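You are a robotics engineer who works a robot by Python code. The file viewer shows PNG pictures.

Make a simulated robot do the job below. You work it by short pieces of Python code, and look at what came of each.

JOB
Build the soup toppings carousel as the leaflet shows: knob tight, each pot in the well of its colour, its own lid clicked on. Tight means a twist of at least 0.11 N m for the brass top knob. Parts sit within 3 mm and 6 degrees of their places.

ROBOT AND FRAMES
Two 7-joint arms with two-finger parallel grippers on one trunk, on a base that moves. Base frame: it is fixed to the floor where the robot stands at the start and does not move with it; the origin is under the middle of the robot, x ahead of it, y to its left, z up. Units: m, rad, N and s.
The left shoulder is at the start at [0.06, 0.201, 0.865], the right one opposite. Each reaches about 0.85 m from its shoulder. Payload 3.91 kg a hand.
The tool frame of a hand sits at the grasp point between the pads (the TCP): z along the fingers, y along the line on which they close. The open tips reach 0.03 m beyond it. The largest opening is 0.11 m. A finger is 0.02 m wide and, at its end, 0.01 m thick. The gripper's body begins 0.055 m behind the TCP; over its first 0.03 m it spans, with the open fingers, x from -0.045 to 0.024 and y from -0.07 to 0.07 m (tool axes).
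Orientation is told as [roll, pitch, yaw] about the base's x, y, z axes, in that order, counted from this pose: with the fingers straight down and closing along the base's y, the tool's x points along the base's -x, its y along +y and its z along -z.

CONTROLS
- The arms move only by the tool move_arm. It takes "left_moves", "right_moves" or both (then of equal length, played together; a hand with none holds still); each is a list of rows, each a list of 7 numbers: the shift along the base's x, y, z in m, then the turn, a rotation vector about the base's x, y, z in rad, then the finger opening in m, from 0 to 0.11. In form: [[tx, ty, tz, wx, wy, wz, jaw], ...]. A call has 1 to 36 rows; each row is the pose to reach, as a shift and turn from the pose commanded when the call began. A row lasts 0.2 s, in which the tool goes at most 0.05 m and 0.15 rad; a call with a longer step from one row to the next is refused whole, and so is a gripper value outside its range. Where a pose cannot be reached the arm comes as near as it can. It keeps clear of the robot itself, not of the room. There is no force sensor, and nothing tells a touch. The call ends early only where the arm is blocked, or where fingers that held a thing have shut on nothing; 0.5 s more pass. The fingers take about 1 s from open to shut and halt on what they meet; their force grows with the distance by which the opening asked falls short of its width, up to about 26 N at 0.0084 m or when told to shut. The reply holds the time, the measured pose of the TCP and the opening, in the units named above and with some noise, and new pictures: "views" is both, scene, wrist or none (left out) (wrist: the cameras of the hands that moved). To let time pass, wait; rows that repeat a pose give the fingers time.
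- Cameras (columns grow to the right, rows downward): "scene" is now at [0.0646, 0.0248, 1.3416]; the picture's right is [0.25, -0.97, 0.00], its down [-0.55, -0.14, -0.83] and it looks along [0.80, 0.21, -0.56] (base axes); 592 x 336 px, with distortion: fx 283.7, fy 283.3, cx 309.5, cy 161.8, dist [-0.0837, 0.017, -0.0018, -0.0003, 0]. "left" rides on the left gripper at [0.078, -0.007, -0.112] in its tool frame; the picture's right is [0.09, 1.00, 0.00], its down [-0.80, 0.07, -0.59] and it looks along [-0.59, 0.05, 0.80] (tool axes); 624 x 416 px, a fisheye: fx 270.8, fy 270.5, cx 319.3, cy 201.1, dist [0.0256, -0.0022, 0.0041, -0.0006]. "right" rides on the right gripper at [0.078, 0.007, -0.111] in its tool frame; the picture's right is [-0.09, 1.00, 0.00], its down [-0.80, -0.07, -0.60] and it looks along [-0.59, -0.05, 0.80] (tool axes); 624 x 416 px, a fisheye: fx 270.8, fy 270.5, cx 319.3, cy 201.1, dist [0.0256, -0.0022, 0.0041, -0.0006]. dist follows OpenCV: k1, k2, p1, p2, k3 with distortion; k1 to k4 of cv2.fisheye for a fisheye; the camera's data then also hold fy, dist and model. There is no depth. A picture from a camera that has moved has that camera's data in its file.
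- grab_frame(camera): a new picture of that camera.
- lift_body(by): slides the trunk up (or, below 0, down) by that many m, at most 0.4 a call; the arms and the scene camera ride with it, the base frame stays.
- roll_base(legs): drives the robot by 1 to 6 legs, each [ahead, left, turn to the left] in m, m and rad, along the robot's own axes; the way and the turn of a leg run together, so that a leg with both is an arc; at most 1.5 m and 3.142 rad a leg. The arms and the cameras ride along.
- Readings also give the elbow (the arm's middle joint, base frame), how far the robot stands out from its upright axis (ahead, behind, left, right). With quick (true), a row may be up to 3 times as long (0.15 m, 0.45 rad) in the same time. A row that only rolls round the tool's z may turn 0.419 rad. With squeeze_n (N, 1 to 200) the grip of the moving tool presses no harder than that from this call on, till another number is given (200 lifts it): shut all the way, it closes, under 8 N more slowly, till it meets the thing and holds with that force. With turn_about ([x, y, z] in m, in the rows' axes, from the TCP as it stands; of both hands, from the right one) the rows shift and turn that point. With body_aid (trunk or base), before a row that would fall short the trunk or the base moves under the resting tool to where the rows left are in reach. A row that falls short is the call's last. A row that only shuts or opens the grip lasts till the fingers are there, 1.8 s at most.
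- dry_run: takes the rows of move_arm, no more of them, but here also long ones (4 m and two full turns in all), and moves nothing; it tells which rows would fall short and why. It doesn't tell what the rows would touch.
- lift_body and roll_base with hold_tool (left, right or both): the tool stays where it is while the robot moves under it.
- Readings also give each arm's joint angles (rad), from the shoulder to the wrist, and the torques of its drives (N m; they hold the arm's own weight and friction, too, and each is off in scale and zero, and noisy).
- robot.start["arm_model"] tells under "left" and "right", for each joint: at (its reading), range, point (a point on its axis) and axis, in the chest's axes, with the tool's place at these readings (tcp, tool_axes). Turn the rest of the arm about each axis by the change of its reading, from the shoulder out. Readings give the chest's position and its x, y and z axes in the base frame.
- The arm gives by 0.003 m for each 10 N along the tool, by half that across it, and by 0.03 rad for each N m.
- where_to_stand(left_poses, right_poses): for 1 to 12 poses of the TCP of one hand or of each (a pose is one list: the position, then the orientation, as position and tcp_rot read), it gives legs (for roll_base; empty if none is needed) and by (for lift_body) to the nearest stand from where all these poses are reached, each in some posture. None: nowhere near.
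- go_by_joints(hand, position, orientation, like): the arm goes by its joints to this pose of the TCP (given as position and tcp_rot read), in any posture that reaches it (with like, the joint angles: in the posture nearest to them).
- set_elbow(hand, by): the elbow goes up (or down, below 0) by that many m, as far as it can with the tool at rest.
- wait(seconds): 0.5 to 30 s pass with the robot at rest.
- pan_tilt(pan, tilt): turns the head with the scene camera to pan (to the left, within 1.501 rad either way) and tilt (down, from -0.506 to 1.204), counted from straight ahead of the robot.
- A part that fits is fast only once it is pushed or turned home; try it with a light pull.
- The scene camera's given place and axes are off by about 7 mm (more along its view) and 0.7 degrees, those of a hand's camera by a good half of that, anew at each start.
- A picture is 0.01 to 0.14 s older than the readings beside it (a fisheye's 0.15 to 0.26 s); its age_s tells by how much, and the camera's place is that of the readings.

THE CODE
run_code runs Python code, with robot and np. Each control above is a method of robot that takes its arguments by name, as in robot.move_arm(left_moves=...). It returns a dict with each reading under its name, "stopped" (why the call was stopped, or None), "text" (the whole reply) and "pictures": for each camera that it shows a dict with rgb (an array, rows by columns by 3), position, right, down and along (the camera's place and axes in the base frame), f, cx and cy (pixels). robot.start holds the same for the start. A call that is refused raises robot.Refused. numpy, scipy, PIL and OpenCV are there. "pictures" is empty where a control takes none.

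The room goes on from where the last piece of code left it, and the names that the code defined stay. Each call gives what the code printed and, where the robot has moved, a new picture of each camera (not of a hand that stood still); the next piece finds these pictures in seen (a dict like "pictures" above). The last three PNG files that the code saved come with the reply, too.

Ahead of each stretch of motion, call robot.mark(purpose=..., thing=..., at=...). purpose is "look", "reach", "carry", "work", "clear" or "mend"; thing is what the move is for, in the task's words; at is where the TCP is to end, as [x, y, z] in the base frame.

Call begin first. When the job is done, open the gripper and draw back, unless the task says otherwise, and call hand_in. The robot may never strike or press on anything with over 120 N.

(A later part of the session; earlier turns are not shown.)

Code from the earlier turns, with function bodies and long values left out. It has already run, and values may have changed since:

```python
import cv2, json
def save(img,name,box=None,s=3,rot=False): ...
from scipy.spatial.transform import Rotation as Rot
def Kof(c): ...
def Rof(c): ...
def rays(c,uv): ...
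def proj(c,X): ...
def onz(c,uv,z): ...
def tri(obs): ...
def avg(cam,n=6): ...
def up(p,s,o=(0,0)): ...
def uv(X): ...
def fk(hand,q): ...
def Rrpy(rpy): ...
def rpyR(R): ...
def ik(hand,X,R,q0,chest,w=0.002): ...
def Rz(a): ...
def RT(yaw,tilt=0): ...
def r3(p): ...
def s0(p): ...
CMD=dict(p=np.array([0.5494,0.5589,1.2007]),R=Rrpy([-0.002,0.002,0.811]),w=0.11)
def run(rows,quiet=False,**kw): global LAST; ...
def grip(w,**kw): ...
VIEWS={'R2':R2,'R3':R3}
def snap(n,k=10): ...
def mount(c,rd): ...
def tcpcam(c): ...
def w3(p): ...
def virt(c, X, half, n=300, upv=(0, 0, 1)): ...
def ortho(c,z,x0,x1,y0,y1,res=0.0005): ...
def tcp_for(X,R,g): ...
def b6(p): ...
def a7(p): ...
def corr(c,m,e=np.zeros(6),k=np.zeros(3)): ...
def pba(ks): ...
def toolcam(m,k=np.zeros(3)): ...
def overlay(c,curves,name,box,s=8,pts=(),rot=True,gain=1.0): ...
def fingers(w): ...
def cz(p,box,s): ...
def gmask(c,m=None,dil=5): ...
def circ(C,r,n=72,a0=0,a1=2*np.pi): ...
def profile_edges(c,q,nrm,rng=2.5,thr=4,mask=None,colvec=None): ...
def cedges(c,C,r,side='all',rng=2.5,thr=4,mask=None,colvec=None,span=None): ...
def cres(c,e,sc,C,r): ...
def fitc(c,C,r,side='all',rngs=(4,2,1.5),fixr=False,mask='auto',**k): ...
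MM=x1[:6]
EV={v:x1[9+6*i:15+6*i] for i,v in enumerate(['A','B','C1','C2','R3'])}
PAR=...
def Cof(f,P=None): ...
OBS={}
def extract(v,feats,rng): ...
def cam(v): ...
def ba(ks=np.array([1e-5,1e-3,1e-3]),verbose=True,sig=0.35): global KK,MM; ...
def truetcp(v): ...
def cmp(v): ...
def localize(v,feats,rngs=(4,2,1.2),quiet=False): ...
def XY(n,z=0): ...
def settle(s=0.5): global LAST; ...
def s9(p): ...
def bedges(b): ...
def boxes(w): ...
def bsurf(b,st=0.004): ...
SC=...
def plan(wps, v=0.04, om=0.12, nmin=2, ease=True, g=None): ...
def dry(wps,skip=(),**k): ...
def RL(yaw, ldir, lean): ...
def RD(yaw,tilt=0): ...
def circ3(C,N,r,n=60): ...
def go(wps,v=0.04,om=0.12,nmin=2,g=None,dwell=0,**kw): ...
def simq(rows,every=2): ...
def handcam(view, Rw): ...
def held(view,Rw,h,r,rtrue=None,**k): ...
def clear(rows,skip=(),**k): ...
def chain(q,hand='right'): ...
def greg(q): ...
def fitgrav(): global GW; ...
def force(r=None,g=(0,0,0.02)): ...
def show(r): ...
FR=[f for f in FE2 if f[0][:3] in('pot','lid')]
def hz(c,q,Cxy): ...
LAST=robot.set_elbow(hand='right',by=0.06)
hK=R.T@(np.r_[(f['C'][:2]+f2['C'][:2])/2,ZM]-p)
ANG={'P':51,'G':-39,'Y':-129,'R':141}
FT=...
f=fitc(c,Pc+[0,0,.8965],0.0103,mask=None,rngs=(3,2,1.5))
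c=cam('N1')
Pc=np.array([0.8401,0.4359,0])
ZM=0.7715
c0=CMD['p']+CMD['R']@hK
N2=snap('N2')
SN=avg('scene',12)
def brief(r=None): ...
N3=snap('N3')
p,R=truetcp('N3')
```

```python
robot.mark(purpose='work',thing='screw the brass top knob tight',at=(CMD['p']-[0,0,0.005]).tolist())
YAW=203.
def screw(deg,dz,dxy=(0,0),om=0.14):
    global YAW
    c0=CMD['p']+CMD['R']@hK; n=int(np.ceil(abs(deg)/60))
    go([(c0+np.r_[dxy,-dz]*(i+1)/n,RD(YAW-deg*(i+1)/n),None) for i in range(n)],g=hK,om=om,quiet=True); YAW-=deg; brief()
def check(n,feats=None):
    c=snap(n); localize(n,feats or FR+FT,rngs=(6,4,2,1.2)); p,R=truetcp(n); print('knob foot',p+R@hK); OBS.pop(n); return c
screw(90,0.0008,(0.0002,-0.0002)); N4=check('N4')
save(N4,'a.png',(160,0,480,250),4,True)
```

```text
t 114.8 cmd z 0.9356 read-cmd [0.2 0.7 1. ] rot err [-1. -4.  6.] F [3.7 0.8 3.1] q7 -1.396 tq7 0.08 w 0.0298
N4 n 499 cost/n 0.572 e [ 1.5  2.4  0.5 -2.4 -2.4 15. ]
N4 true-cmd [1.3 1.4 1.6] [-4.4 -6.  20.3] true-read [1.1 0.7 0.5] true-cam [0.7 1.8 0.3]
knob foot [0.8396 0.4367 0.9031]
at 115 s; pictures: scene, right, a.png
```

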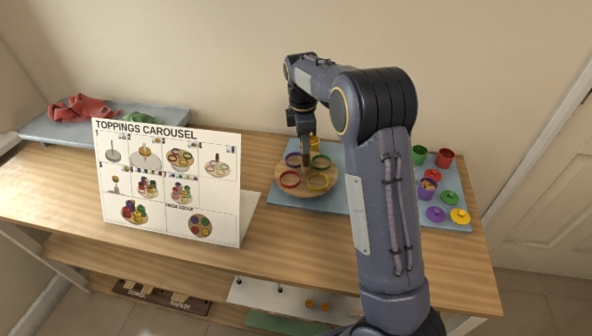

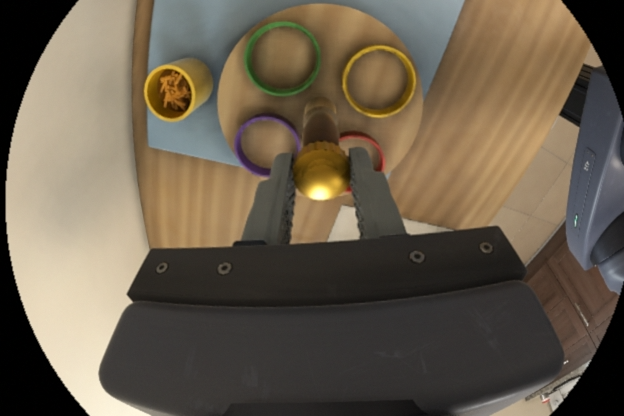

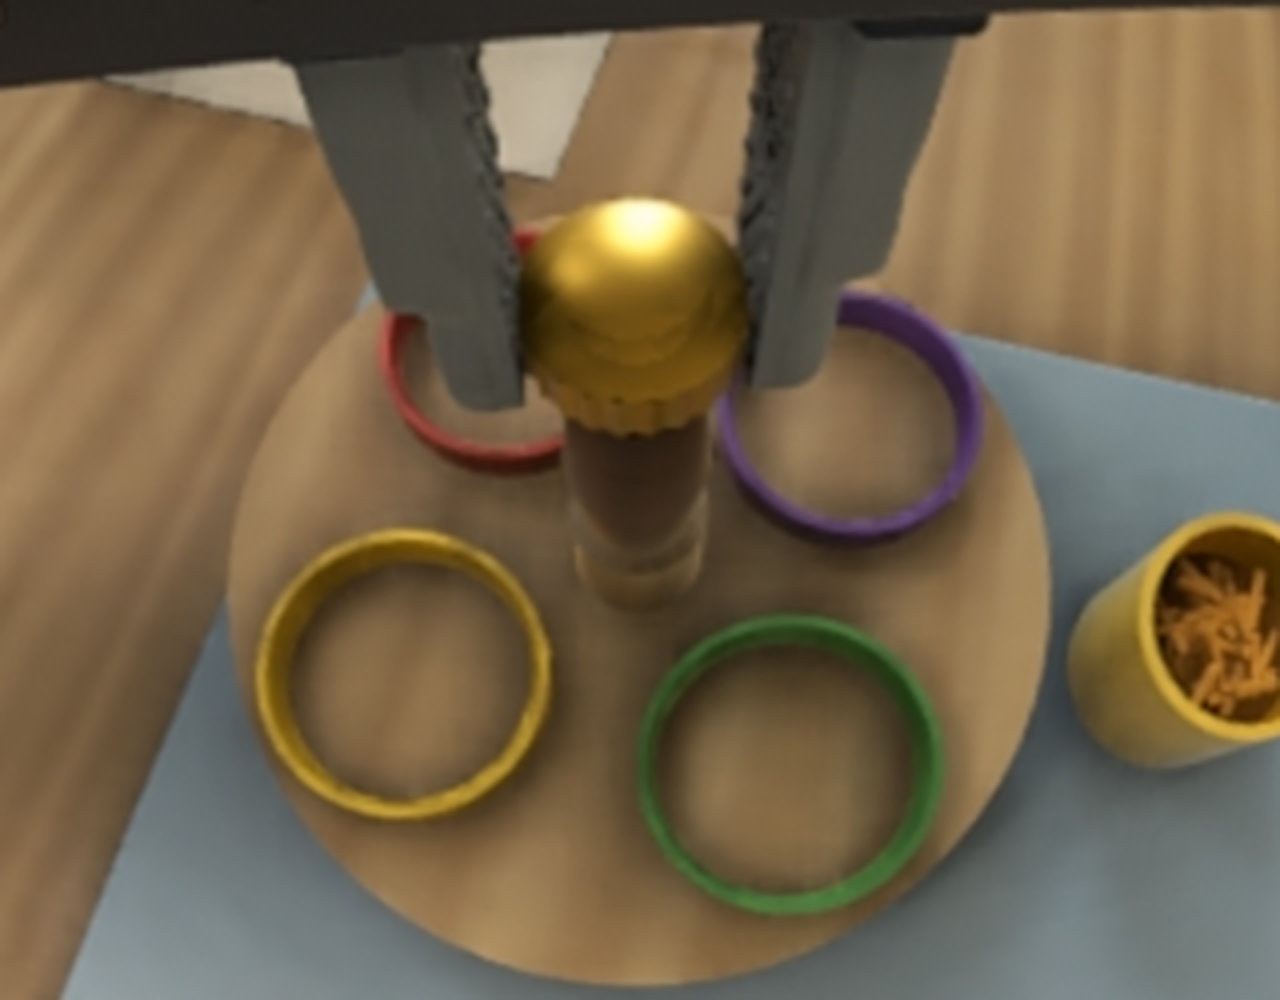

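```python
screw(120,0.0013,(0.0004,0.0001)); N5=check('N5')
if LAST['right_joint torques'][6]<0.13:
    screw(125,0.0013); N6=check('N6')
save(VIEWS.get('N6',N5),'a.png',(160,0,480,250),4,True)
```

```text
t 118.4 cmd z 0.9343 read-cmd [ 2.1 -1.4  2.1] rot err [ 2. -5.  5.] F [5.9 0.  5.1] q7 0.485 tq7 0.0 w 0.0298
N5 n 500 cost/n 0.657 e [-1.6  2.2 -0.5 -3.7 -2.4  2.1]
N5 true-cmd [0.  1.  2.3] [-4.3 -9.   5.3] true-read [-2.1  2.4  0.2] true-cam [-1.3  2.  -0.2]
knob foot [0.8388 0.4364 0.9025]
t 122.2 cmd z 0.933 read-cmd [ 0.8 -1.5  3.2] rot err [-1. -4.  4.] F [ 0.9 -2.   7.6] q7 2.435 tq7 0.0 w 0.0298
N6 n 492 cost/n 0.631 e [ 1.1  2.1 -1.3  2.  -1.8  3.9]
N6 true-cmd [0.9 0.6 1.6] [-1.1 -7.9  5.4] true-read [ 0.1  2.1 -1.7] true-cam [ 1.5  2.2 -1.5]
knob foot [0.8396 0.436  0.9005]
at 122 s; pictures: scene, right, a.png
```

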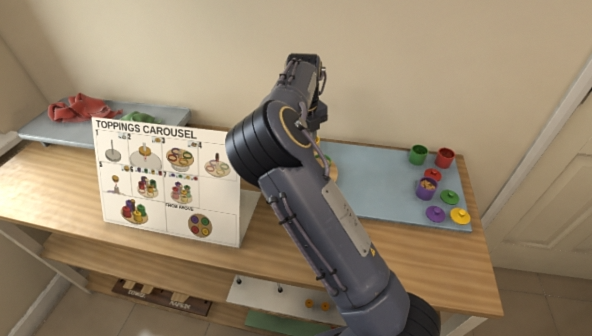

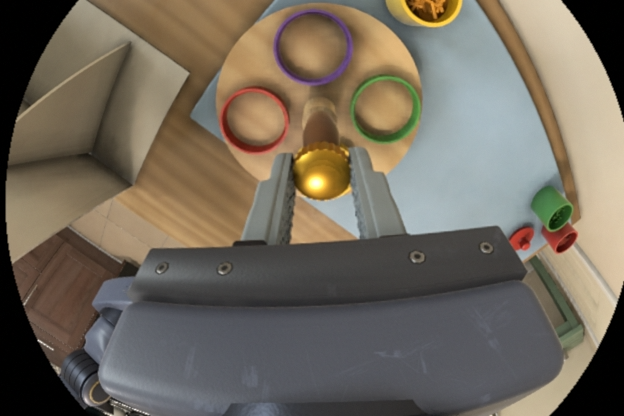

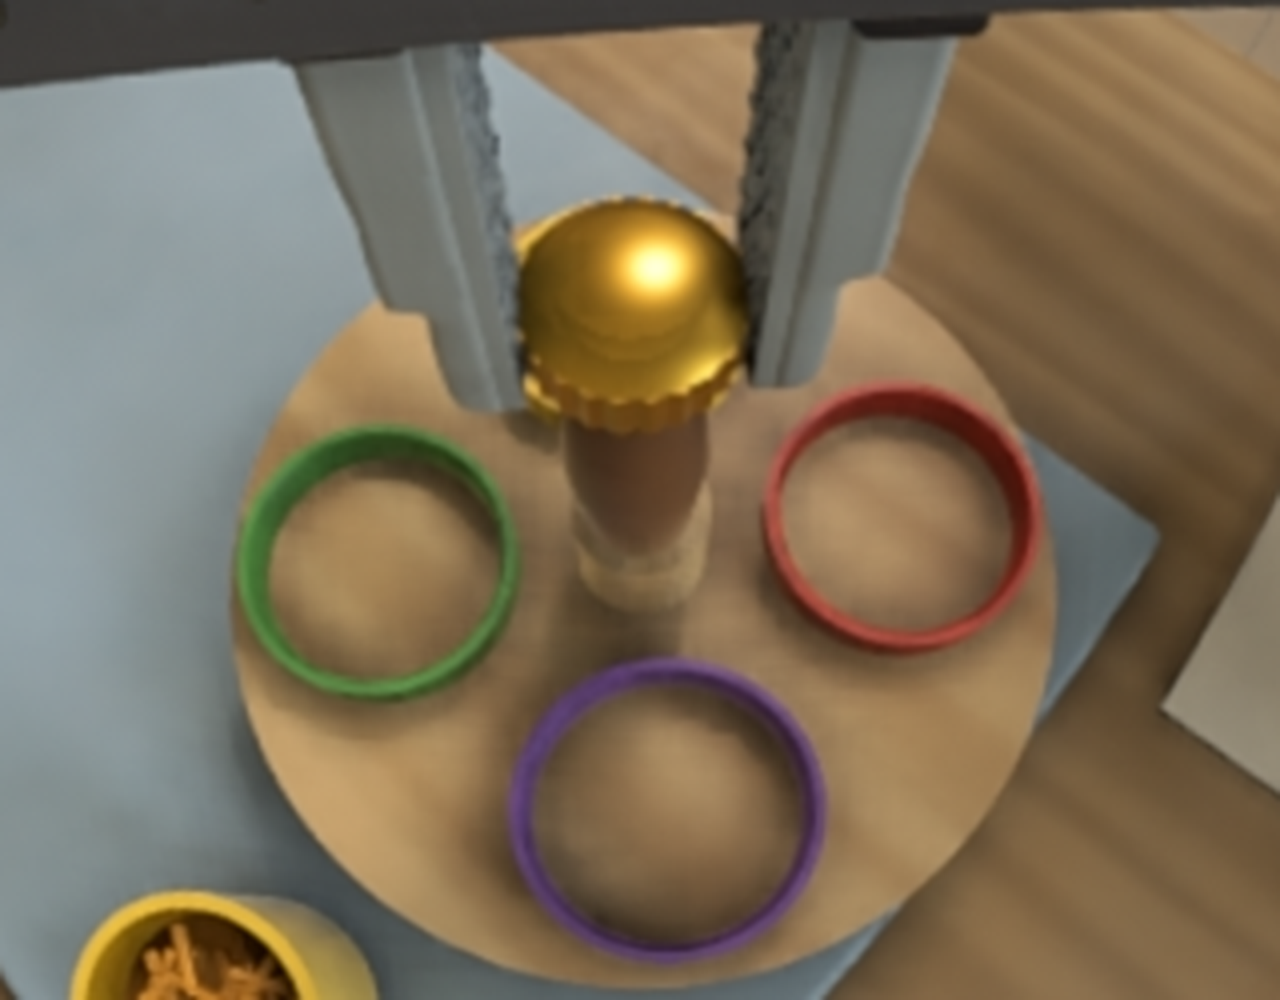

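```python
screw(25,-0.0008)
def roll(deg,w,step=0.40):
    global YAW
    ang=np.radians(deg); n=int(np.ceil(abs(ang)/step))+1; wg=np.ones(n); wg[[0,-1]]=0.5
    return [[0,0,0,0,0,float(x),w] for x in np.cumsum(wg)/wg.sum()*ang]
rows=roll(360,0.044); print(robot.dry_run(right_moves=rows)['text'])
run([[0,0,0.0008,0,0,0,0.044],[0,0,0.0008,0,0,0,0.044]],quiet=True); brief()
N7=check('N7')
```

```text
t 123.6 cmd z 0.9338 read-cmd [ 0.5 -0.3  3. ] rot err [-6. -2.  3.] F [ 1.  -1.9  5.3] q7 2.838 tq7 -0.01 w 0.0298
every row is in reach
t 125.1 cmd z 0.9346 read-cmd [-0.6 -0.2 -0.5] rot err [-1. -1.  2.] F [ 0.3 -0.2  0.6] q7 2.838 tq7 -0.01 w 0.0442
N7 n 609 cost/n 0.326 e [ 0.2  0.5 -0.2  0.  -1.4 -0.4]
N7 true-cmd [ 0.6  0.6 -0.5] [ 0.6 -2.7  0.2] true-read [ 1.2  0.9 -0.1] true-cam [ 0.3  0.6 -0.3]
knob foot [0.8392 0.4362 0.9   ]
at 125 s; pictures: scene, right
```

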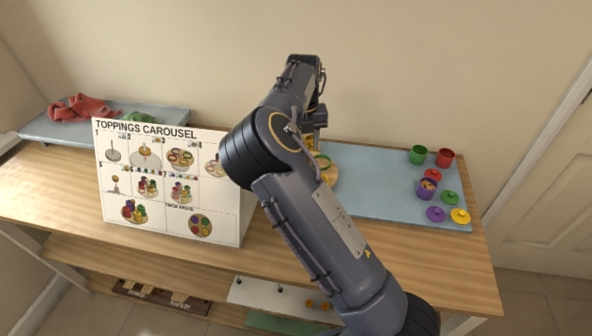

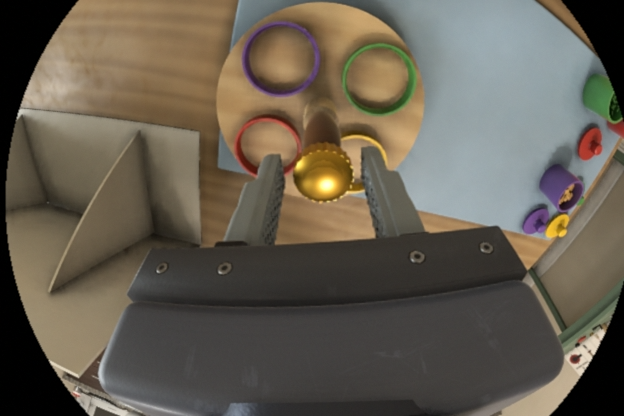

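```python
rows=np.array([[0,0,0,0,0,0.1,0.054]]+[[0,0,0,0,0,0.1+r_[5],0.054] for r_ in roll(360-np.degrees(0.16),0.054)]+[[0,0,0,0,0,2*np.pi,0.044]]); rows[:,0]=0.0008; rows[:,2]=0.0005
print(robot.dry_run(right_moves=rows.tolist())['text'])
run(rows); YAW+=360
N8=check('N8'); p,R=truetcp('N8'); print('tcp',p)
```

```text
every row is in reach
stop None | t 129.4 | cmd [0.8384 0.4353 0.9351] [ 0.    0.   -2.74] 
   pos [0.8384, 0.4338, 0.9348] [0.003, -0.004, -2.744] w 0.0442 
   q [0.042, 0.604, -0.168, 1.189, -0.262, 1.304, -2.843] tq [-4.44, -13.73, 1.3, -5.91, -0.12, 0.08, 0.04] elbow [0.6072, 0.2414, 1.2253]
   force on hand ~ [0.3 0.1 0.2]
N8 n 630 cost/n 0.349 e [ 0.7  0.5 -1.   0.8 -1.2  1.1]
N8 true-cmd [ 1.3  0.6 -0.5] [-2.9  2.3 -3.8] true-read [ 1.2  2.2 -0.2] true-cam [ 0.8  0.5 -1.1]
knob foot [0.8405 0.436  0.9005]
tcp [0.8396 0.436  0.9346]
at 129 s; pictures: scene
```

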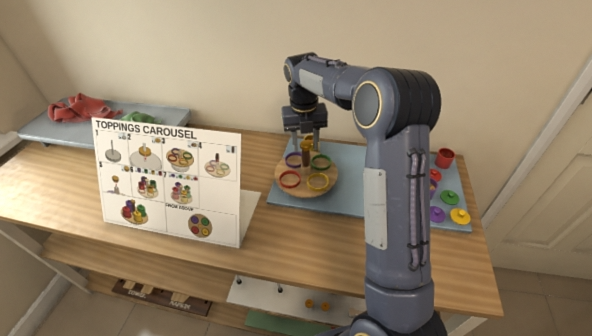

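```python
def knobz(v):
    c=cam(v); f=fitc(c,Pc+[0,0,0.9175],0.0156,side='far',rngs=(4,2,1.5),fixr=True); o=c['position']; d=f['C']-o; s=((Pc-o)[:2]@d[:2])/(d[:2]@d[:2]); return round((o+s*d)[2]-0.0173,4),f['rms']
print('knob foot z',knobz('N3'),knobz('N7'),knobz('N8'))
hK=np.array([0.0004,0,0.034])
run([[0,0,0,0,0,0,0.034],[0,0,0,0,0,0,0.0]],quiet=True); brief()
screw(60,0.0012)
while LAST['right_joint torques'][6]<0.09 and YAW>-150:
    screw(50,0.00035)
print(YAW); N9=check('N9'); print(knobz('N9'))
```

```text
knob foot z (np.float64(0.9058), 0.1639429360399532) (np.float64(0.9041), 0.15794431800726555) (np.float64(0.9044), 0.2674923400668206)
t 130.6 cmd z 0.9351 read-cmd [-0.3 -1.6 -0.1] rot err [-4.  1. -4.] F [-2.2 -0.6  0. ] q7 -2.841 tq7 0.05 w 0.0303
t 133.0 cmd z 0.9339 read-cmd [-1.1 -0.7  0.7] rot err [-3.  3.  0.] F [-1.7 -1.1  4.7] q7 -1.871 tq7 0.05 w 0.0303
t 135.0 cmd z 0.9335 read-cmd [-0.3  0.2  1. ] rot err [4. 1. 1.] F [ 0.3 -0.5  4. ] q7 -1.079 tq7 0.01 w 0.0303
t 137.0 cmd z 0.9332 read-cmd [ 0.5 -0.8  1.1] rot err [ 3. -6.  1.] F [1.5 0.1 6.3] q7 -0.293 tq7 0.01 w 0.0303
t 139.0 cmd z 0.9328 read-cmd [ 0.7 -1.8  0.5] rot err [-1. -5.  3.] F [ 1.9 -0.9  4.6] q7 0.496 tq7 0.02 w 0.0303
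t 141.0 cmd z 0.9325 read-cmd [ 0.3 -0.9  0.3] rot err [-2. -7.  3.] F [ 2.7 -1.   3.1] q7 1.269 tq7 0.05 w 0.0303
t 143.1 cmd z 0.9321 read-cmd [-0.4 -2.2  1.6] rot err [-7. -1.  3.] F [-0.5 -1.4  3.6] q7 2.042 tq7 -0.04 w 0.0303
t 145.2 cmd z 0.9318 read-cmd [-1.2 -0.8  2. ] rot err [-3. -1. -7.] F [1.2 0.  2.7] q7 2.845 tq7 0.03 w 0.0303
-157.0
N9 n 621 cost/n 0.422 e [ 1.   2.5  0.3  1.4  0.  23.4]
N9 true-cmd [1.2 0.4 1.6] [-2.8  0.1 18.3] true-read [ 2.3  1.2 -0.5] true-cam [1.6 1.  0.2]
knob foot [0.8399 0.4358 0.8993]
(np.float64(0.9027), 0.17278369001100952)
at 145 s; pictures: scene, right
```

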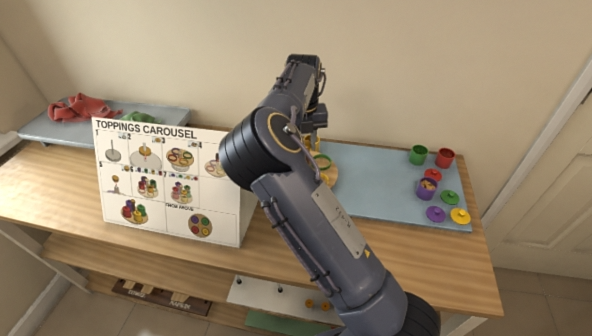

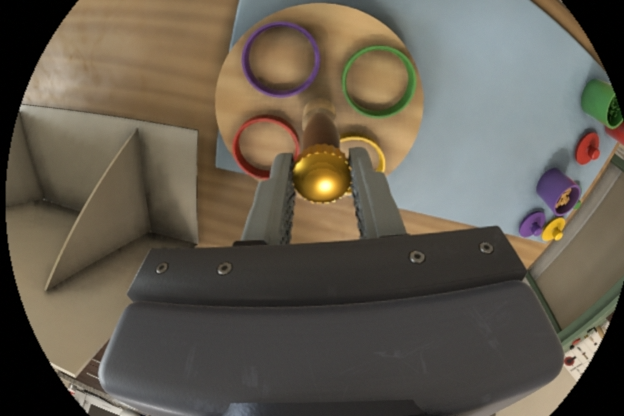

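```python
def rewind(dz):
    global YAW
    run([[0,0,dz,0,0,0,0.046],[0,0,dz,0,0,0,0.05]],quiet=True); brief()
    rows=np.array([[0,0,0,0,0,0.1,0.054]]+[[0,0,0,0,0,0.1+r_[5],0.054] for r_ in roll(360-np.degrees(0.16),0.054)]+[[0,0,0,0,0,2*np.pi,0.042]])
    run(rows,quiet=True); YAW+=360; brief()
rewind(0.0012)
N10=check('N10'); print(knobz('N10'))
run([[0,0,0,0,0,0,0.034],[0,0,0,0,0,0,0.0]],quiet=True); brief()
screw(60,0.0018)
while LAST['right_joint torques'][6]<0.09 and YAW>-150:
    screw(60,0.00035)
print(YAW); N11=check('N11'); print(knobz('N11'))
```

```text
t 145.9 cmd z 0.933 read-cmd [-1.1 -1.7 -0.7] rot err [-5. -1.  3.] F [0.1 0.5 0.2] q7 2.838 tq7 -0.04 w 0.0504
t 150.2 cmd z 0.933 read-cmd [-0.8  0.4 -0.2] rot err [-3. -2.  3.] F [0.3 0.1 0.4] q7 -2.838 tq7 0.02 w 0.0421
N10 n 636 cost/n 0.344 e [ 0.5 -0.8 -0.2  5.9 -0.7 -0.7]
N10 true-cmd [ 1.9  0.6 -0.6] [ 1.8 -1.1 -1.6] true-read [ 2.6  0.2 -0.5] true-cam [ 0.6 -0.1 -0.4]
knob foot [0.8406 0.4362 0.8983]
(np.float64(0.9027), 0.1457154956998561)
t 151.2 cmd z 0.933 read-cmd [-0.9  0.1  0. ] rot err [-3. -2.  3.] F [ 0.8 -0.3  2.1] q7 -2.838 tq7 0.0 w 0.0302
t 153.5 cmd z 0.9312 read-cmd [-0.8 -0.1  1.6] rot err [-2.  2. -1.] F [0.7 0.1 5.1] q7 -1.873 tq7 0.0 w 0.0302
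t 155.8 cmd z 0.9308 read-cmd [-0.9 -0.2  1.8] rot err [-1.  1. -1.] F [ 0.5 -1.3  7.4] q7 -0.918 tq7 0.04 w 0.0302
t 158.1 cmd z 0.9305 read-cmd [-1.  -0.   1.9] rot err [ 1. -3.  2.] F [ 0.7 -1.4  6.7] q7 0.017 tq7 -0.02 w 0.0302
t 160.4 cmd z 0.9301 read-cmd [ 0.  -1.2  1.8] rot err [-1. -2. -5.] F [ 0.6 -1.2  6.3] q7 0.96 tq7 0.06 w 0.0302
t 162.7 cmd z 0.9298 read-cmd [ 0.1 -1.2  1.8] rot err [-1. -2. -4.] F [1.  0.5 8.6] q7 1.89 tq7 0.02 w 0.0302
t 165.0 cmd z 0.9294 read-cmd [ 0.2 -1.3  2. ] rot err [-1. -3. -4.] F [0.7 0.5 5.6] q7 2.84 tq7 0.02 w 0.0302
-157.0
N11 n 629 cost/n 0.428 e [ 0.5  1.8 -0.4  1.3 -1.8 21.6]
N11 true-cmd [1.8 0.6 2.3] [ 2.1 -1.8 17.5] true-read [1.6 1.9 0.3] true-cam [ 1.2  0.4 -0.6]
knob foot [0.8406 0.4361 0.8977]
(np.float64(0.9014), 0.21162043936391617)
at 165 s; pictures: scene
```

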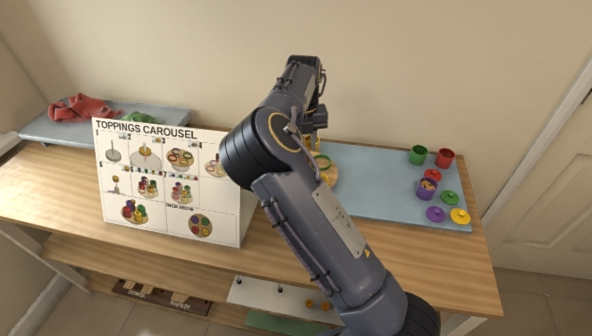

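```python
def twist(deg,step=0.27):
    global YAW
    n=int(np.ceil(np.radians(deg)/step)); run([[0,0,0,0,0,-np.radians(deg)*(i+1)/n,0.0] for i in range(n)],quiet=True); YAW-=deg; brief()
rewind(0.002)
N12=check('N12'); print(knobz('N12'))
run([[0,0,0,0,0,0,0.034],[0,0,0,0,0,0,0.0]],quiet=True); brief()
screw(45,0.0028)
while LAST['right_joint torques'][6]<0.09 and YAW>-150:
    twist(45)
print(YAW); N13=check('N13'); print(knobz('N13'))
```

```text
t 166.0 cmd z 0.9314 read-cmd [ 0.  -0.  -0.6] rot err [-2. -1. -4.] F [ 0.7  0.7 -1. ] q7 2.84 tq7 -0.03 w 0.0504
t 170.3 cmd z 0.9314 read-cmd [-0.4 -0.2 -0.6] rot err [-4.  3. -1.] F [ 0.2 -0.1  0.5] q7 -2.838 tq7 0.03 w 0.0422
N12 n 631 cost/n 0.351 e [ 0.9  0.6 -1.2  2.3 -1.7  1. ]
N12 true-cmd [1.1 1.3 0. ] [-3.3  1.1 -1.6] true-read [1.5 1.5 0.6] true-cam [ 1.1  0.8 -1.3]
knob foot [0.8398 0.4366 0.8974]
(np.float64(0.9012), 0.16114786420888044)
t 171.7 cmd z 0.9314 read-cmd [-0.5 -1.3 -0.3] rot err [-7.  4. -1.] F [ 1.  -1.2 -0.4] q7 -2.838 tq7 0.0 w 0.0302
t 173.5 cmd z 0.9286 read-cmd [-1.6 -0.5  1.4] rot err [-3.  1. -1.] F [-0.1 -0.2  6.4] q7 -2.108 tq7 0.05 w 0.0302
t 174.6 cmd z 0.9286 read-cmd [-1.1 -0.   1.2] rot err [ 1.  3. -1.] F [0.6 0.5 5.7] q7 -1.391 tq7 0.05 w 0.0302
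t 175.5 cmd z 0.9286 read-cmd [ 0.1 -0.   1.3] rot err [4. 0. 1.] F [3.4 1.4 5.3] q7 -0.689 tq7 0.05 w 0.0302
t 176.8 cmd z 0.9286 read-cmd [ 0.5 -0.5  1.1] rot err [ 5. -3. -0.] F [ 2.1 -1.2  4. ] q7 0.024 tq7 0.07 w 0.0302
t 177.7 cmd z 0.9286 read-cmd [ 1.7 -1.1  0.2] rot err [ 2. -4. -4.] F [ 2.  -0.8  4.2] q7 0.723 tq7 0.06 w 0.0302
t 178.7 cmd z 0.9286 read-cmd [ 0.2 -2.2  1.3] rot err [-3. -3. -3.] F [ 2.9 -0.5  3.4] q7 1.417 tq7 0.05 w 0.0302
t 179.8 cmd z 0.9286 read-cmd [ 0.3 -2.2  0.4] rot err [-4. -2. -6.] F [ 0.6 -1.   3.8] q7 2.119 tq7 0.03 w 0.0302
t 180.7 cmd z 0.9286 read-cmd [-0.1 -1.2  1.4] rot err [-3. -1.  6.] F [ 0.4 -1.5  3.3] q7 2.834 tq7 0.2 w 0.0302
-157.0
N13 n 496 cost/n 0.609 e [ 2.4 -0.6 -2.   5.5  1.7  1.7]
N13 true-cmd [ 2.   0.1 -1.1] [2.  0.9 5.6] true-read [ 2.   1.3 -2.5] true-cam [ 2.2 -0.1 -2. ]
knob foot [0.8407 0.4359 0.8935]
(np.float64(0.8966), 0.3111010610502266)
at 181 s; pictures: scene
```

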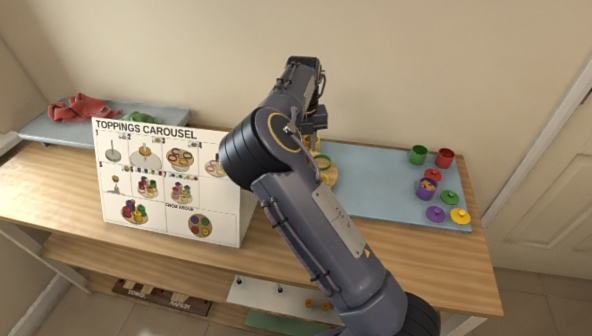

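```python
settle(); brief(); settle(); brief()
def traypose(v):
    c=cam(v); out=[]
    for k in 'PGYR':
        f=fitc(c,XY('v'+k,0.8195),PAR['rEo'],side='far',rngs=(5,3,1.5),fixr=True)
        if f and f['n']>20:
            d=f['C']-XY('t2'); out.append((k,round(np.degrees(np.arctan2(d[1],d[0])),1),round(np.hypot(*d[:2]),4),round(f['rms'],2)))
    return out
N14=check('N14'); print(knobz('N14')); print(traypose('N12')); print(traypose('N14'))
save(np.hstack([N12['rgb'][0:215,200:440],N14['rgb'][0:215,200:440]]),'a.png',None,3.5,True)
print([l for l in LAST['text'].splitlines() if 'allow' in l])
```

```text
t 181.2 cmd z 0.9286 read-cmd [-0.1 -1.2  1.4] rot err [-4. -2.  4.] F [ 0.4 -1.4  3.8] q7 2.834 tq7 0.19 w 0.0302
t 181.7 cmd z 0.9286 read-cmd [-0.1 -1.2  1.4] rot err [-4. -2.  4.] F [ 0.6 -1.4  3.2] q7 2.836 tq7 0.19 w 0.0302
N14 n 604 cost/n 0.551 e [-0.2 -1.2  1.5  5.9 -0.5  1.7]
N14 true-cmd [-0.3 -0.5  2.2] [ 1.9 -1.7  4.7] true-read [-0.3  0.7  0.8] true-cam [-0.1 -0.7  1.3]
knob foot [0.8385 0.4353 0.8968]
(np.float64(0.9045), 0.17195099524970053)
[('P', np.float64(49.6), np.float64(0.0586), 0.35), ('G', np.float64(-37.5), np.float64(0.0587), 0.24), ('R', np.float64(141.9), np.float64(0.0565), 0.18)]
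[('P', np.float64(51.1), np.float64(0.056), 0.36), ('G', np.float64(-38.9), np.float64(0.0577), 0.18)]
[]
at 182 s; pictures: scene, a.png
```

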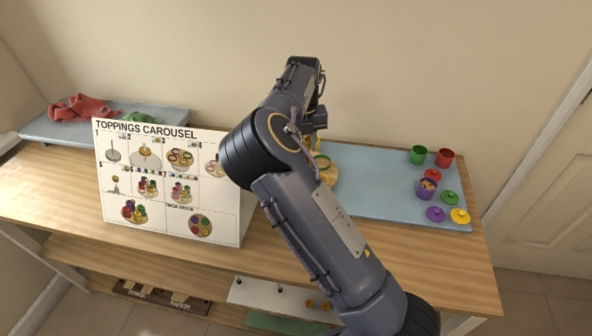

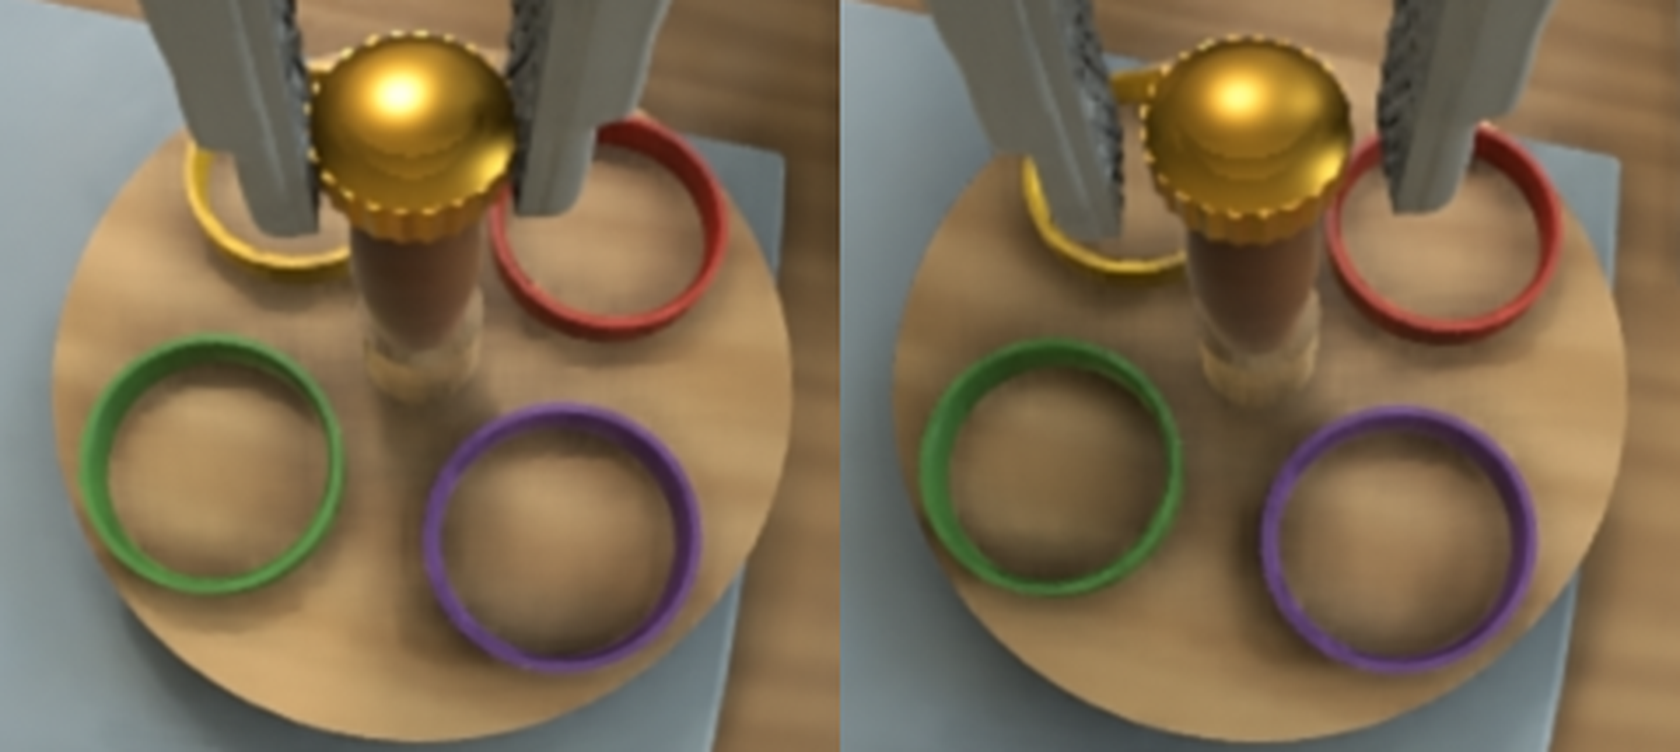

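```python
print(robot.dry_run(right_moves=[[0,0,0,0,0,-0.07,0],[0,0,-0.001,0,0,-0.14,0]])['text'])
screw(8,0.001,om=0.07); settle(); brief()
N15=check('N15'); print(traypose('N15'))
save(np.hstack([ortho(cam(v),0.819,0.73,0.95,0.325,0.545,0.0003) for v in ('N12','N15')]),'a.png',None,1.1)
```

```text
every row is in reach
t 182.4 cmd z 0.9276 read-cmd [ 0.1 -1.2  2.2] rot err [-4. -3. 14.] F [ 0.9 -1.6  5.4] q7 2.946 tq7 0.37 w 0.0303
t 182.9 cmd z 0.9276 read-cmd [-0.  -1.2  2.2] rot err [-5. -2. 13.] F [ 0.9 -1.5  5.4] q7 2.948 tq7 0.36 w 0.0302
N15 n 618 cost/n 0.325 e [ 0.9  1.  -0.1  2.5 -2.7 -2. ]
N15 true-cmd [1.2 0.2 1.5] [-2.7 -4.4 10.4] true-read [ 1.2  1.4 -0.7] true-cam [ 1.1  1.4 -0.3]
knob foot [0.8401 0.4359 0.8951]
[('P', np.float64(50.0), np.float64(0.059), 0.26), ('G', np.float64(-37.3), np.float64(0.0585), 0.24)]
at 183 s; pictures: scene, right, a.png
```

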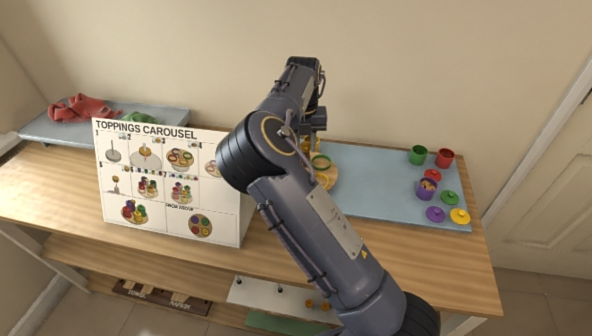

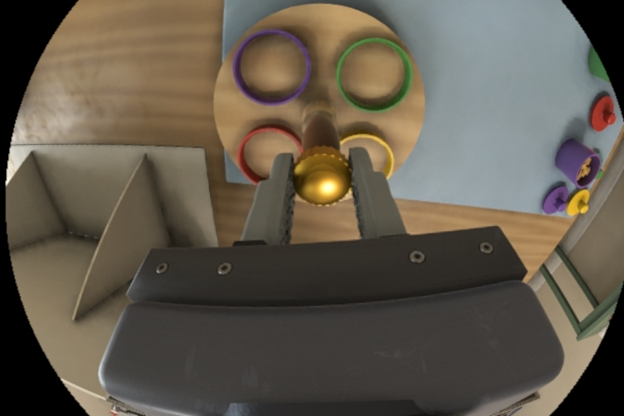

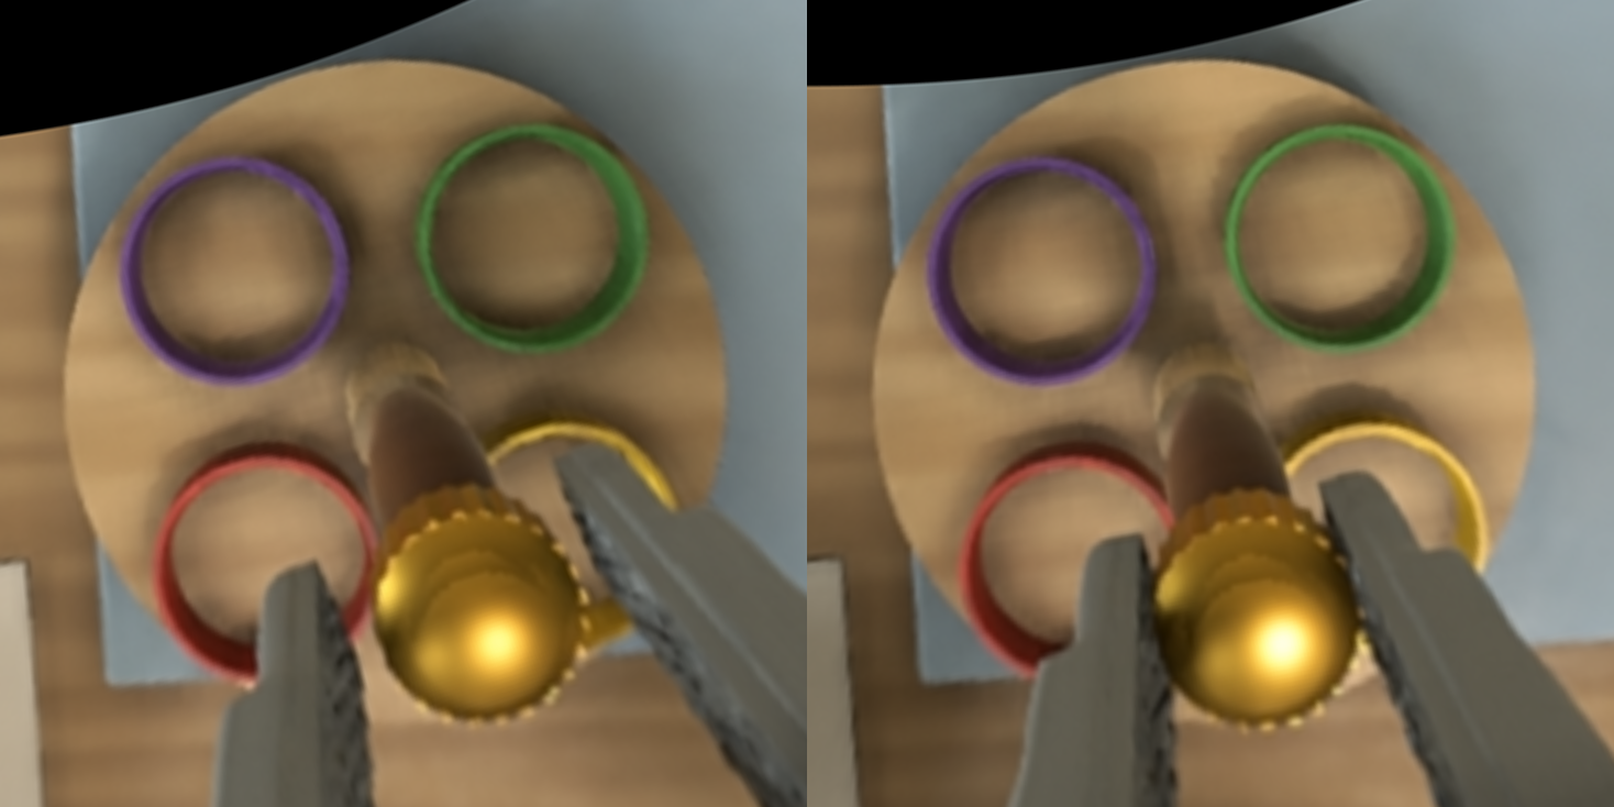

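```python
print('table back edge',uv(onz(cam('B'),[w3((700,100)),w3((300,108))],0.7635)),uv(onz(cam('C2'),[w3((316,506)),w3((600,715))],0.7635)))
def boxes(w):
    Bx={'body':(-.024,.024,-.062,.062,-.105,-.055),'back':(-.046,-.02,-.028,.028,-.115,-.068),'cam':(.02,.103,-.012,.026,-.14,-.10),'wrist':(-.04,.04,-.04,.04,-.25,-.105)}
    for sg,n in((1,'f+'),(-1,'f-')):
        Bx[n]=(-.01,.01,*sorted((sg*w/2,sg*(w/2+.01))),0,.0305); Bx[n+'u']=(-.01,.01,*sorted((sg*w/2,sg*(w/2+.016))),-.06,0.005)
    return Bx
robot.mark(purpose='clear',thing='brass top knob',at=(CMD['p']+[0,0,0.035]).tolist())
run([[0,0,0.001,0,0,0,0.046],[0,0,0.002,0,0,0,0.052]])
N16=check('N16'); print(knobz('N16'))
SC['knob']=(*Pc[:2],.016,.897,.922); SC.pop('post')
gP=np.array([0,0,0.012])   # tool point at the pot's rim
ZPT=0.8197; RPp=RD(-100)
robot.mark(purpose='reach',thing='purple pot',at=tcp_for(XY('potP',ZPT),RPp,gP).tolist())
c0=CMD['p']+CMD['R']@gP
wp=[(c0+[0,-0.004,0.03],RD(-165),0.06),(c0+[0.005,-0.1,0.035],RD(-148),0.072),(XY('potP',0.875)+[0,0.02,0],RD(-103),0.074),(XY('potP',0.847),RPp,0.074)]
V_=[0.02,0.035,0.035,0.01]
rows=dry(wp,g=gP,v=V_)
```

```text
table back edge [[1.087  0.1446 0.7635]
 [1.0917 0.3569 0.7635]] [[ 1.0829 -0.1515  0.7635]
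 [ 1.0793 -0.0447  0.7635]]
stop None | t 183.8 | cmd [0.8383 0.4357 0.9296] [ 0.    0.   -2.88] 
   pos [0.8379, 0.4344, 0.93] [0.006, -0.001, -2.878] w 0.0523 
   q [-0.487, 1.047, -1.499, 1.204, 0.791, 1.454, 2.955] tq [-4.44, -13.0, -4.24, -4.85, -0.13, 0.15, 0.02] elbow [0.5225, 0.4097, 1.1692]
   force on hand ~ [ 0.4  0.2 -0.1]
N16 n 612 cost/n 0.558 e [ 1.7 -1.6  0.4  5.  -1.   0.7]
N16 true-cmd [ 0.5 -0.4  0.1] [-1.6 -3.5  2.2] true-read [ 0.9  0.9 -0.3] true-cam [ 1.8 -1.1  0.2]
knob foot [0.8393 0.4354 0.8957]
(np.float64(0.9015), 0.19236556062316523)
17 rows: every row is in reach
clearance mm: {'sleeve': (15.2, 'f+', 0.5), 'knob': (9.5, 'f-', 2.5), 'potP': (13.4, 'f+', 17.0)}
at 184 s; pictures: scene, right
```

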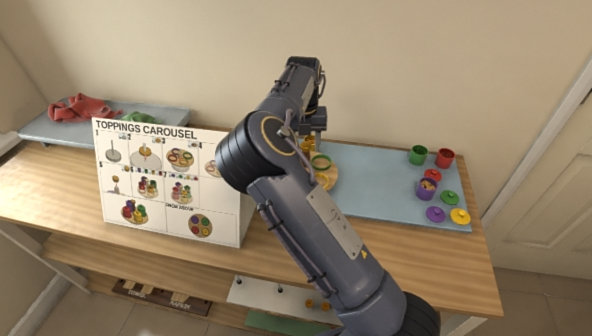

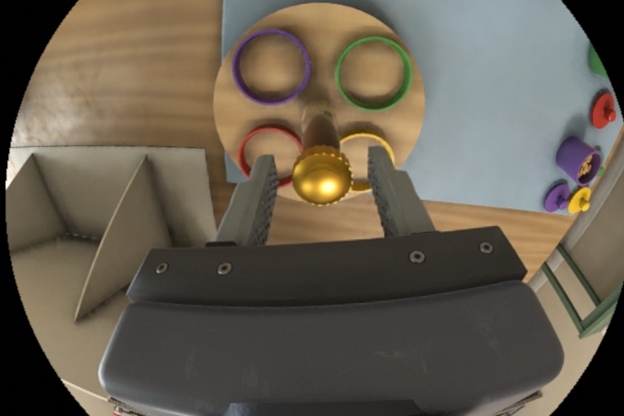

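```python
OFF=np.array([0.001,-0.0005,-0.0008])
wp=[(c0+[0,-0.003,0.032],RD(-165),0.06),(c0+[0.005,-0.1,0.035],RD(-148),0.072),(XY('potP',0.875)+[0,0.012,0],RD(-103),0.074),(XY('potP',0.848)-OFF,RPp,0.074),(XY('potP',ZPT)-OFF,RPp,0.066)]
V_=[0.02,0.035,0.035,0.014,0.01]
dry(wp,g=gP,v=V_); go(wp,g=gP,v=V_)
def potinhand(view,Rw,g=None):
    g=gP if g is None else g
    a_=held(view,Rw,g,0.0235,rngs=(4,2,1.5)); b_=held(view,Rw,a_[0],0.0235,0.0235,rngs=(1.5,1.2)); return a_,b_[0]
run([[0,0,0,0,0,0,0.056],[0,0,0,0,0,0,0.0]])
Q1=snap('Q1'); FR=[f for f in FR if f[0]!='potP']; localize('Q1',FR+FT); OBS.pop('Q1'); p,R=truetcp('Q1')
f=fitc(cam('Q1'),XY('potP',ZPT),0.0235,rngs=(3,2,1.5)); hP=R.T@(f['C']-p); print(f['C'],f['r'],f['rms'],'in tool',hP)
c=cam('Q1'); overlay(c,[proj(c,circ(f['C']+[0,0,z_],r_)) for z_,r_ in ((0,.0235),(0,.027),(-.0462,.027))],'a.png',(230,100,420,250),6);
```

```text
19 rows: every row is in reach
clearance mm: {'sleeve': (15.2, 'f+', 0.5), 'knob': (10.3, 'f+', 0.5), 'potP': (4.5, 'f+', 19.0), 'lidR': (24.9, 'f+', 19.0), 'lidP': (22.7, 'f-', 19.0), 'lkP': (29.9, 'f-', 18.5)}
stop None | t 188.7 | cmd [0.8674 0.0799 0.8325] [ 0.     0.    -1.745] 
   pos [0.8671, 0.079, 0.8327] [0.003, 0.0, -1.745] w 0.0651 
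   q [0.237, 0.679, -1.152, 1.477, 0.564, 1.042, 1.155] tq [-2.24, -11.5, -3.33, -4.73, -0.21, 0.17, 0.01] elbow [0.6419, 0.2285, 1.1932]
   force on hand ~ [ 0.5  0.7 -0.4]
stop None | t 189.8 | cmd [0.8674 0.0799 0.8325] [ 0.     0.    -1.745] 
   pos [0.8669, 0.079, 0.8328] [-0.001, -0.002, -1.745] w 0.053 
   q [0.237, 0.679, -1.152, 1.475, 0.564, 1.044, 1.157] tq [-2.66, -11.0, -2.71, -3.88, -0.11, 0.22, -0.02] elbow [0.6419, 0.2285, 1.1932]
   force on hand ~ [ 0.6 -0.   2.1]
Q1 n 319 cost/n 0.677 e [  0.3  -0.3  -0.2   7.5   0.7 -13.6]
Q1 true-cmd [ 0.4  1.  -0.1] [  4.8   0.6 -12.4] true-read [ 0.9  1.9 -0.4] true-cam [-0.8  0.7 -0.8]
[0.8677 0.0785 0.8197] 0.023680020521701577 0.11838601744054078 in tool [-0.0024  0.0004  0.0127]
at 190 s; pictures: scene, right, a.png
```

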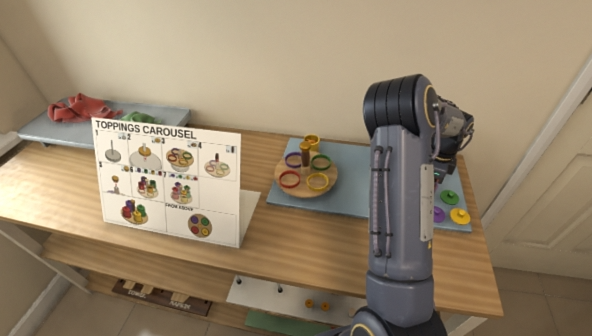

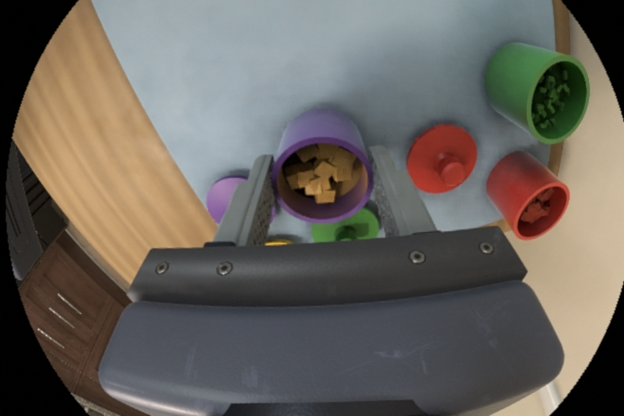

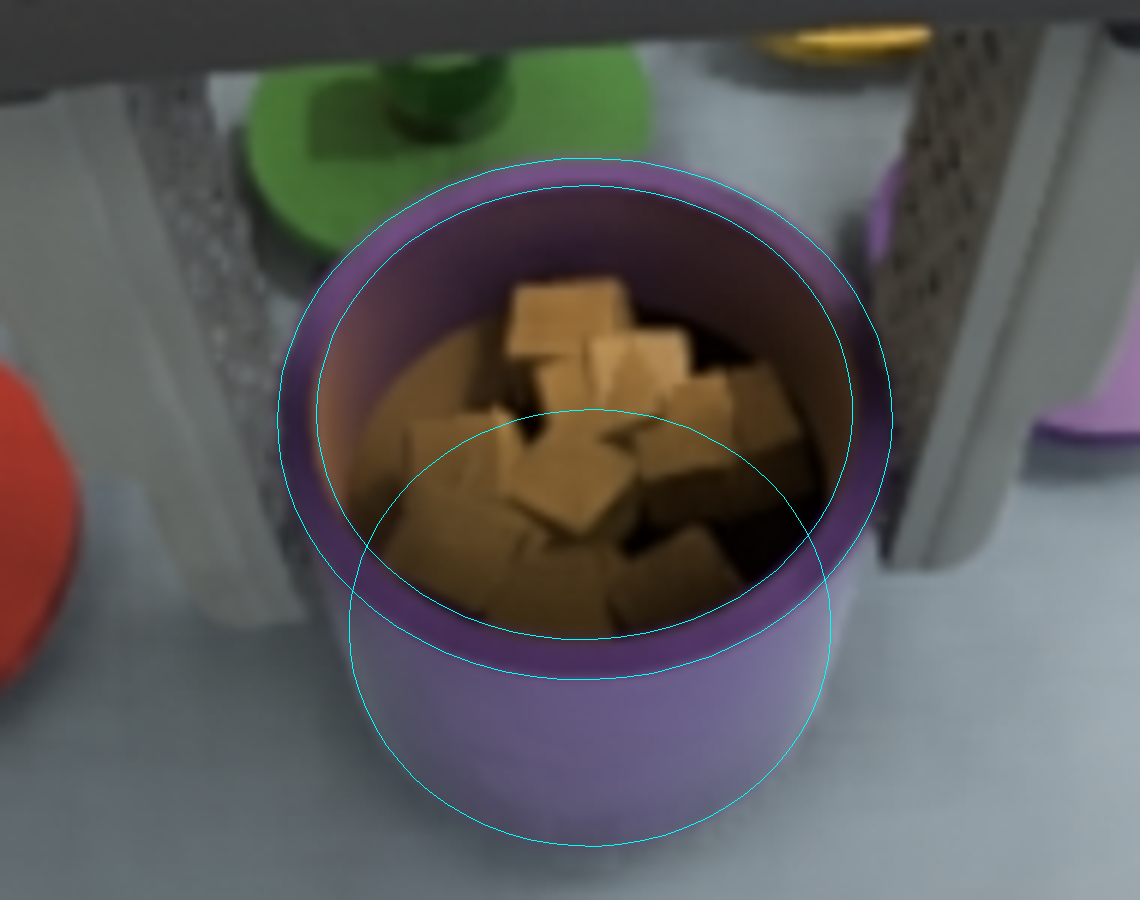

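```python
_gmask=gmask; HOLD=[]
def gmask(c,**k):
    M=_gmask(c).astype(np.uint8)
    for Q in c.get('hold',[]): cv2.fillConvexPoly(M,cv2.convexHull(np.round(proj(toolcam(MM),Q)).astype(np.int32)),1)
    return M>0
def visible(c,X,own):
    o=c['position']; s=np.linspace(0.3,0.985,60)[None,:,None]; Q=o+(X[:,None,:]-o)*s; ok=np.ones(len(X),bool)
    for n,(x,y,rr,z0,z1) in SC.items():
        if n==own: continue
        if n=='tray': z1=0.806
        ok&=~((np.hypot(Q[...,0]-x,Q[...,1]-y)<rr+0.001)&(Q[...,2]>z0)&(Q[...,2]<z1)).any(1)
    return ok
_extract=extract
def extract(v,feats,rng):
    _extract(v,feats,rng); c=cam(v); L=[]
    for f,e,sc in OBS[v]:
        ok=visible(c,onz(c,e,PAR[f[1]]),f[0])
        if ok.sum()>=5: L.append((f,e[ok],sc[ok]))
    OBS[v]=L
def loc(v,feats):
    best=None; rs=np.random.RandomState(0); c=VIEWS[v]; p0,R0_=tcpcam(c)
    e1=np.r_[c['cmd']['p']+OFF-p0,Rot.from_matrix(c['cmd']['R']@R0_.T).as_rotvec()*0]
    for e0,rg in [(np.zeros(6),(2,1.5,1.2)),(np.zeros(6),(4,2,1.5,1.2)),(e1,(2,1.5,1.2))]+[(e1/2+np.r_[rs.randn(3)*0.0012,0,0,0],(2,1.5,1.2)) for _ in range(4)]:
        EV[v]=e0.copy(); localize(v,feats,rngs=rg,quiet=True); cc=cam(v)
        rr=np.concatenate([cres(cc,o[1],o[2],*Cof(o[0])) for o in OBS[v]]); sc=np.exp(-(rr/0.35)**2).sum()
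        if best is None or sc>best[0]: best=(sc,EV[v].copy(),OBS[v],len(rr))
    EV[v]=best[1]; c['obs']=best[2]; OBS.pop(v); print(v,'fit',round(best[0]),'of',best[3],'e',(EV[v]*1000).round(1)); cmp(v); return truetcp(v)
SC.pop('potP'); upP=RPp.T@[0,0,1]
def potpts(h,up_): return np.vstack([circ3(h,up_,0.029,24),circ3(h-0.048*up_,up_,0.029,24)])
Q1['hold']=[potpts(hP,upP)]; p,R=loc('Q1',FR+FT); f=fitc(cam('Q1'),XY('potP',ZPT),0.0235,rngs=(3,2,1.5),mask=_gmask(Q1)); hP=R.T@(f['C']-p); print(f['r'],hP)
robot.mark(purpose='carry',thing='purple pot to the purple well',at=tcp_for(XY('vP',0.8556),RPp,hP).tolist())
c0=CMD['p']+CMD['R']@hP
wp=[(c0+[0,0,0.025],RPp,None),(np.array([0.895,0.22,0.885]),RPp,None),(np.array([0.922,0.41,0.892]),RPp,None),(XY('vP',0.885)+[0.012,0,0],RPp,None),(XY('vP',0.874)-OFF,RPp,None)]
V_=[0.015,0.035,0.035,0.025,0.008]
dry(wp,g=hP,v=V_); go(wp,g=hP,v=V_)
def hover(n,k,h,up_):
    c=snap(n); c['hold']=[potpts(h,up_)]; p,R=loc(n,FR+FT); c=cam(n)
    f=fitc(c,p+R@h,0.0235,rngs=(3,2,1.5),mask=_gmask(c)); fb=fitc(c,p+R@h-[0,0,.0462],0.0269,side='near',fixr=True,rngs=(2,1.5),mask=_gmask(c))
    print('slip',((R.T@(f['C']-p)-h)*1000).round(1),'r',round(f['r'],4),'rim-well',((f['C']-XY('v'+k))*1000).round(1),'foot-well',fb and ((fb['C']-XY('v'+k))*1000).round(1))
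    overlay(c,[proj(c,circ(*Cof(o[0]))) for o in c['obs'] if o[0][1]!='zE3'],'a.png',(150,40,520,255),4.5); return f['C']
X=hover('Q2','P',hP,upP)
```

```text
Q1 fit 93 of 298 e [  0.   -0.5  -0.3   7.7  -0.2 -13.8]
Q1 true-cmd [ 0.2  0.9 -0.2] [  5.1  -0.4 -12.5] true-read [ 0.7  1.8 -0.5] true-cam [-1.   0.6 -0.9]
0.02364731470350808 [-0.0024  0.0004  0.0126]
19 rows: every row is in reach
clearance mm: {'lidP': (27.1, 'f-', 0.5), 'sleeve': (18.2, 'f-u', 14.0), 'knob': (14.8, 'f-u', 14.0)}
stop None | t 194.0 | cmd [0.8751 0.4841 0.8874] [ 0.     0.    -1.745] 
   pos [0.8746, 0.483, 0.8863] [-0.001, -0.002, -1.745] w 0.053 
   q [-0.281, 1.056, -1.136, 0.939, 0.607, 1.388, 2.044] tq [-5.69, -15.74, -3.07, -5.51, -0.13, 0.15, -0.01] elbow [0.5807, 0.389, 1.1491]
   force on hand ~ [ 0.3  0.3 -0.5]
Q2 fit 203 of 297 e [ 2.6 -0.8  0.8  0.6  1.6  1.3]
Q2 true-cmd [ 1.5  0.2 -0.8] [-1.7  2.8  1. ] true-read [2.  1.3 0.3] true-cam [ 2.6 -0.7  0.8]
slip [ 0.  -0.1  0. ] r 0.0237 rim-well [  0.4   0.7 874. ] foot-well [  0.4   1.2 827.8]
at 194 s; pictures: scene, right, a.png
```

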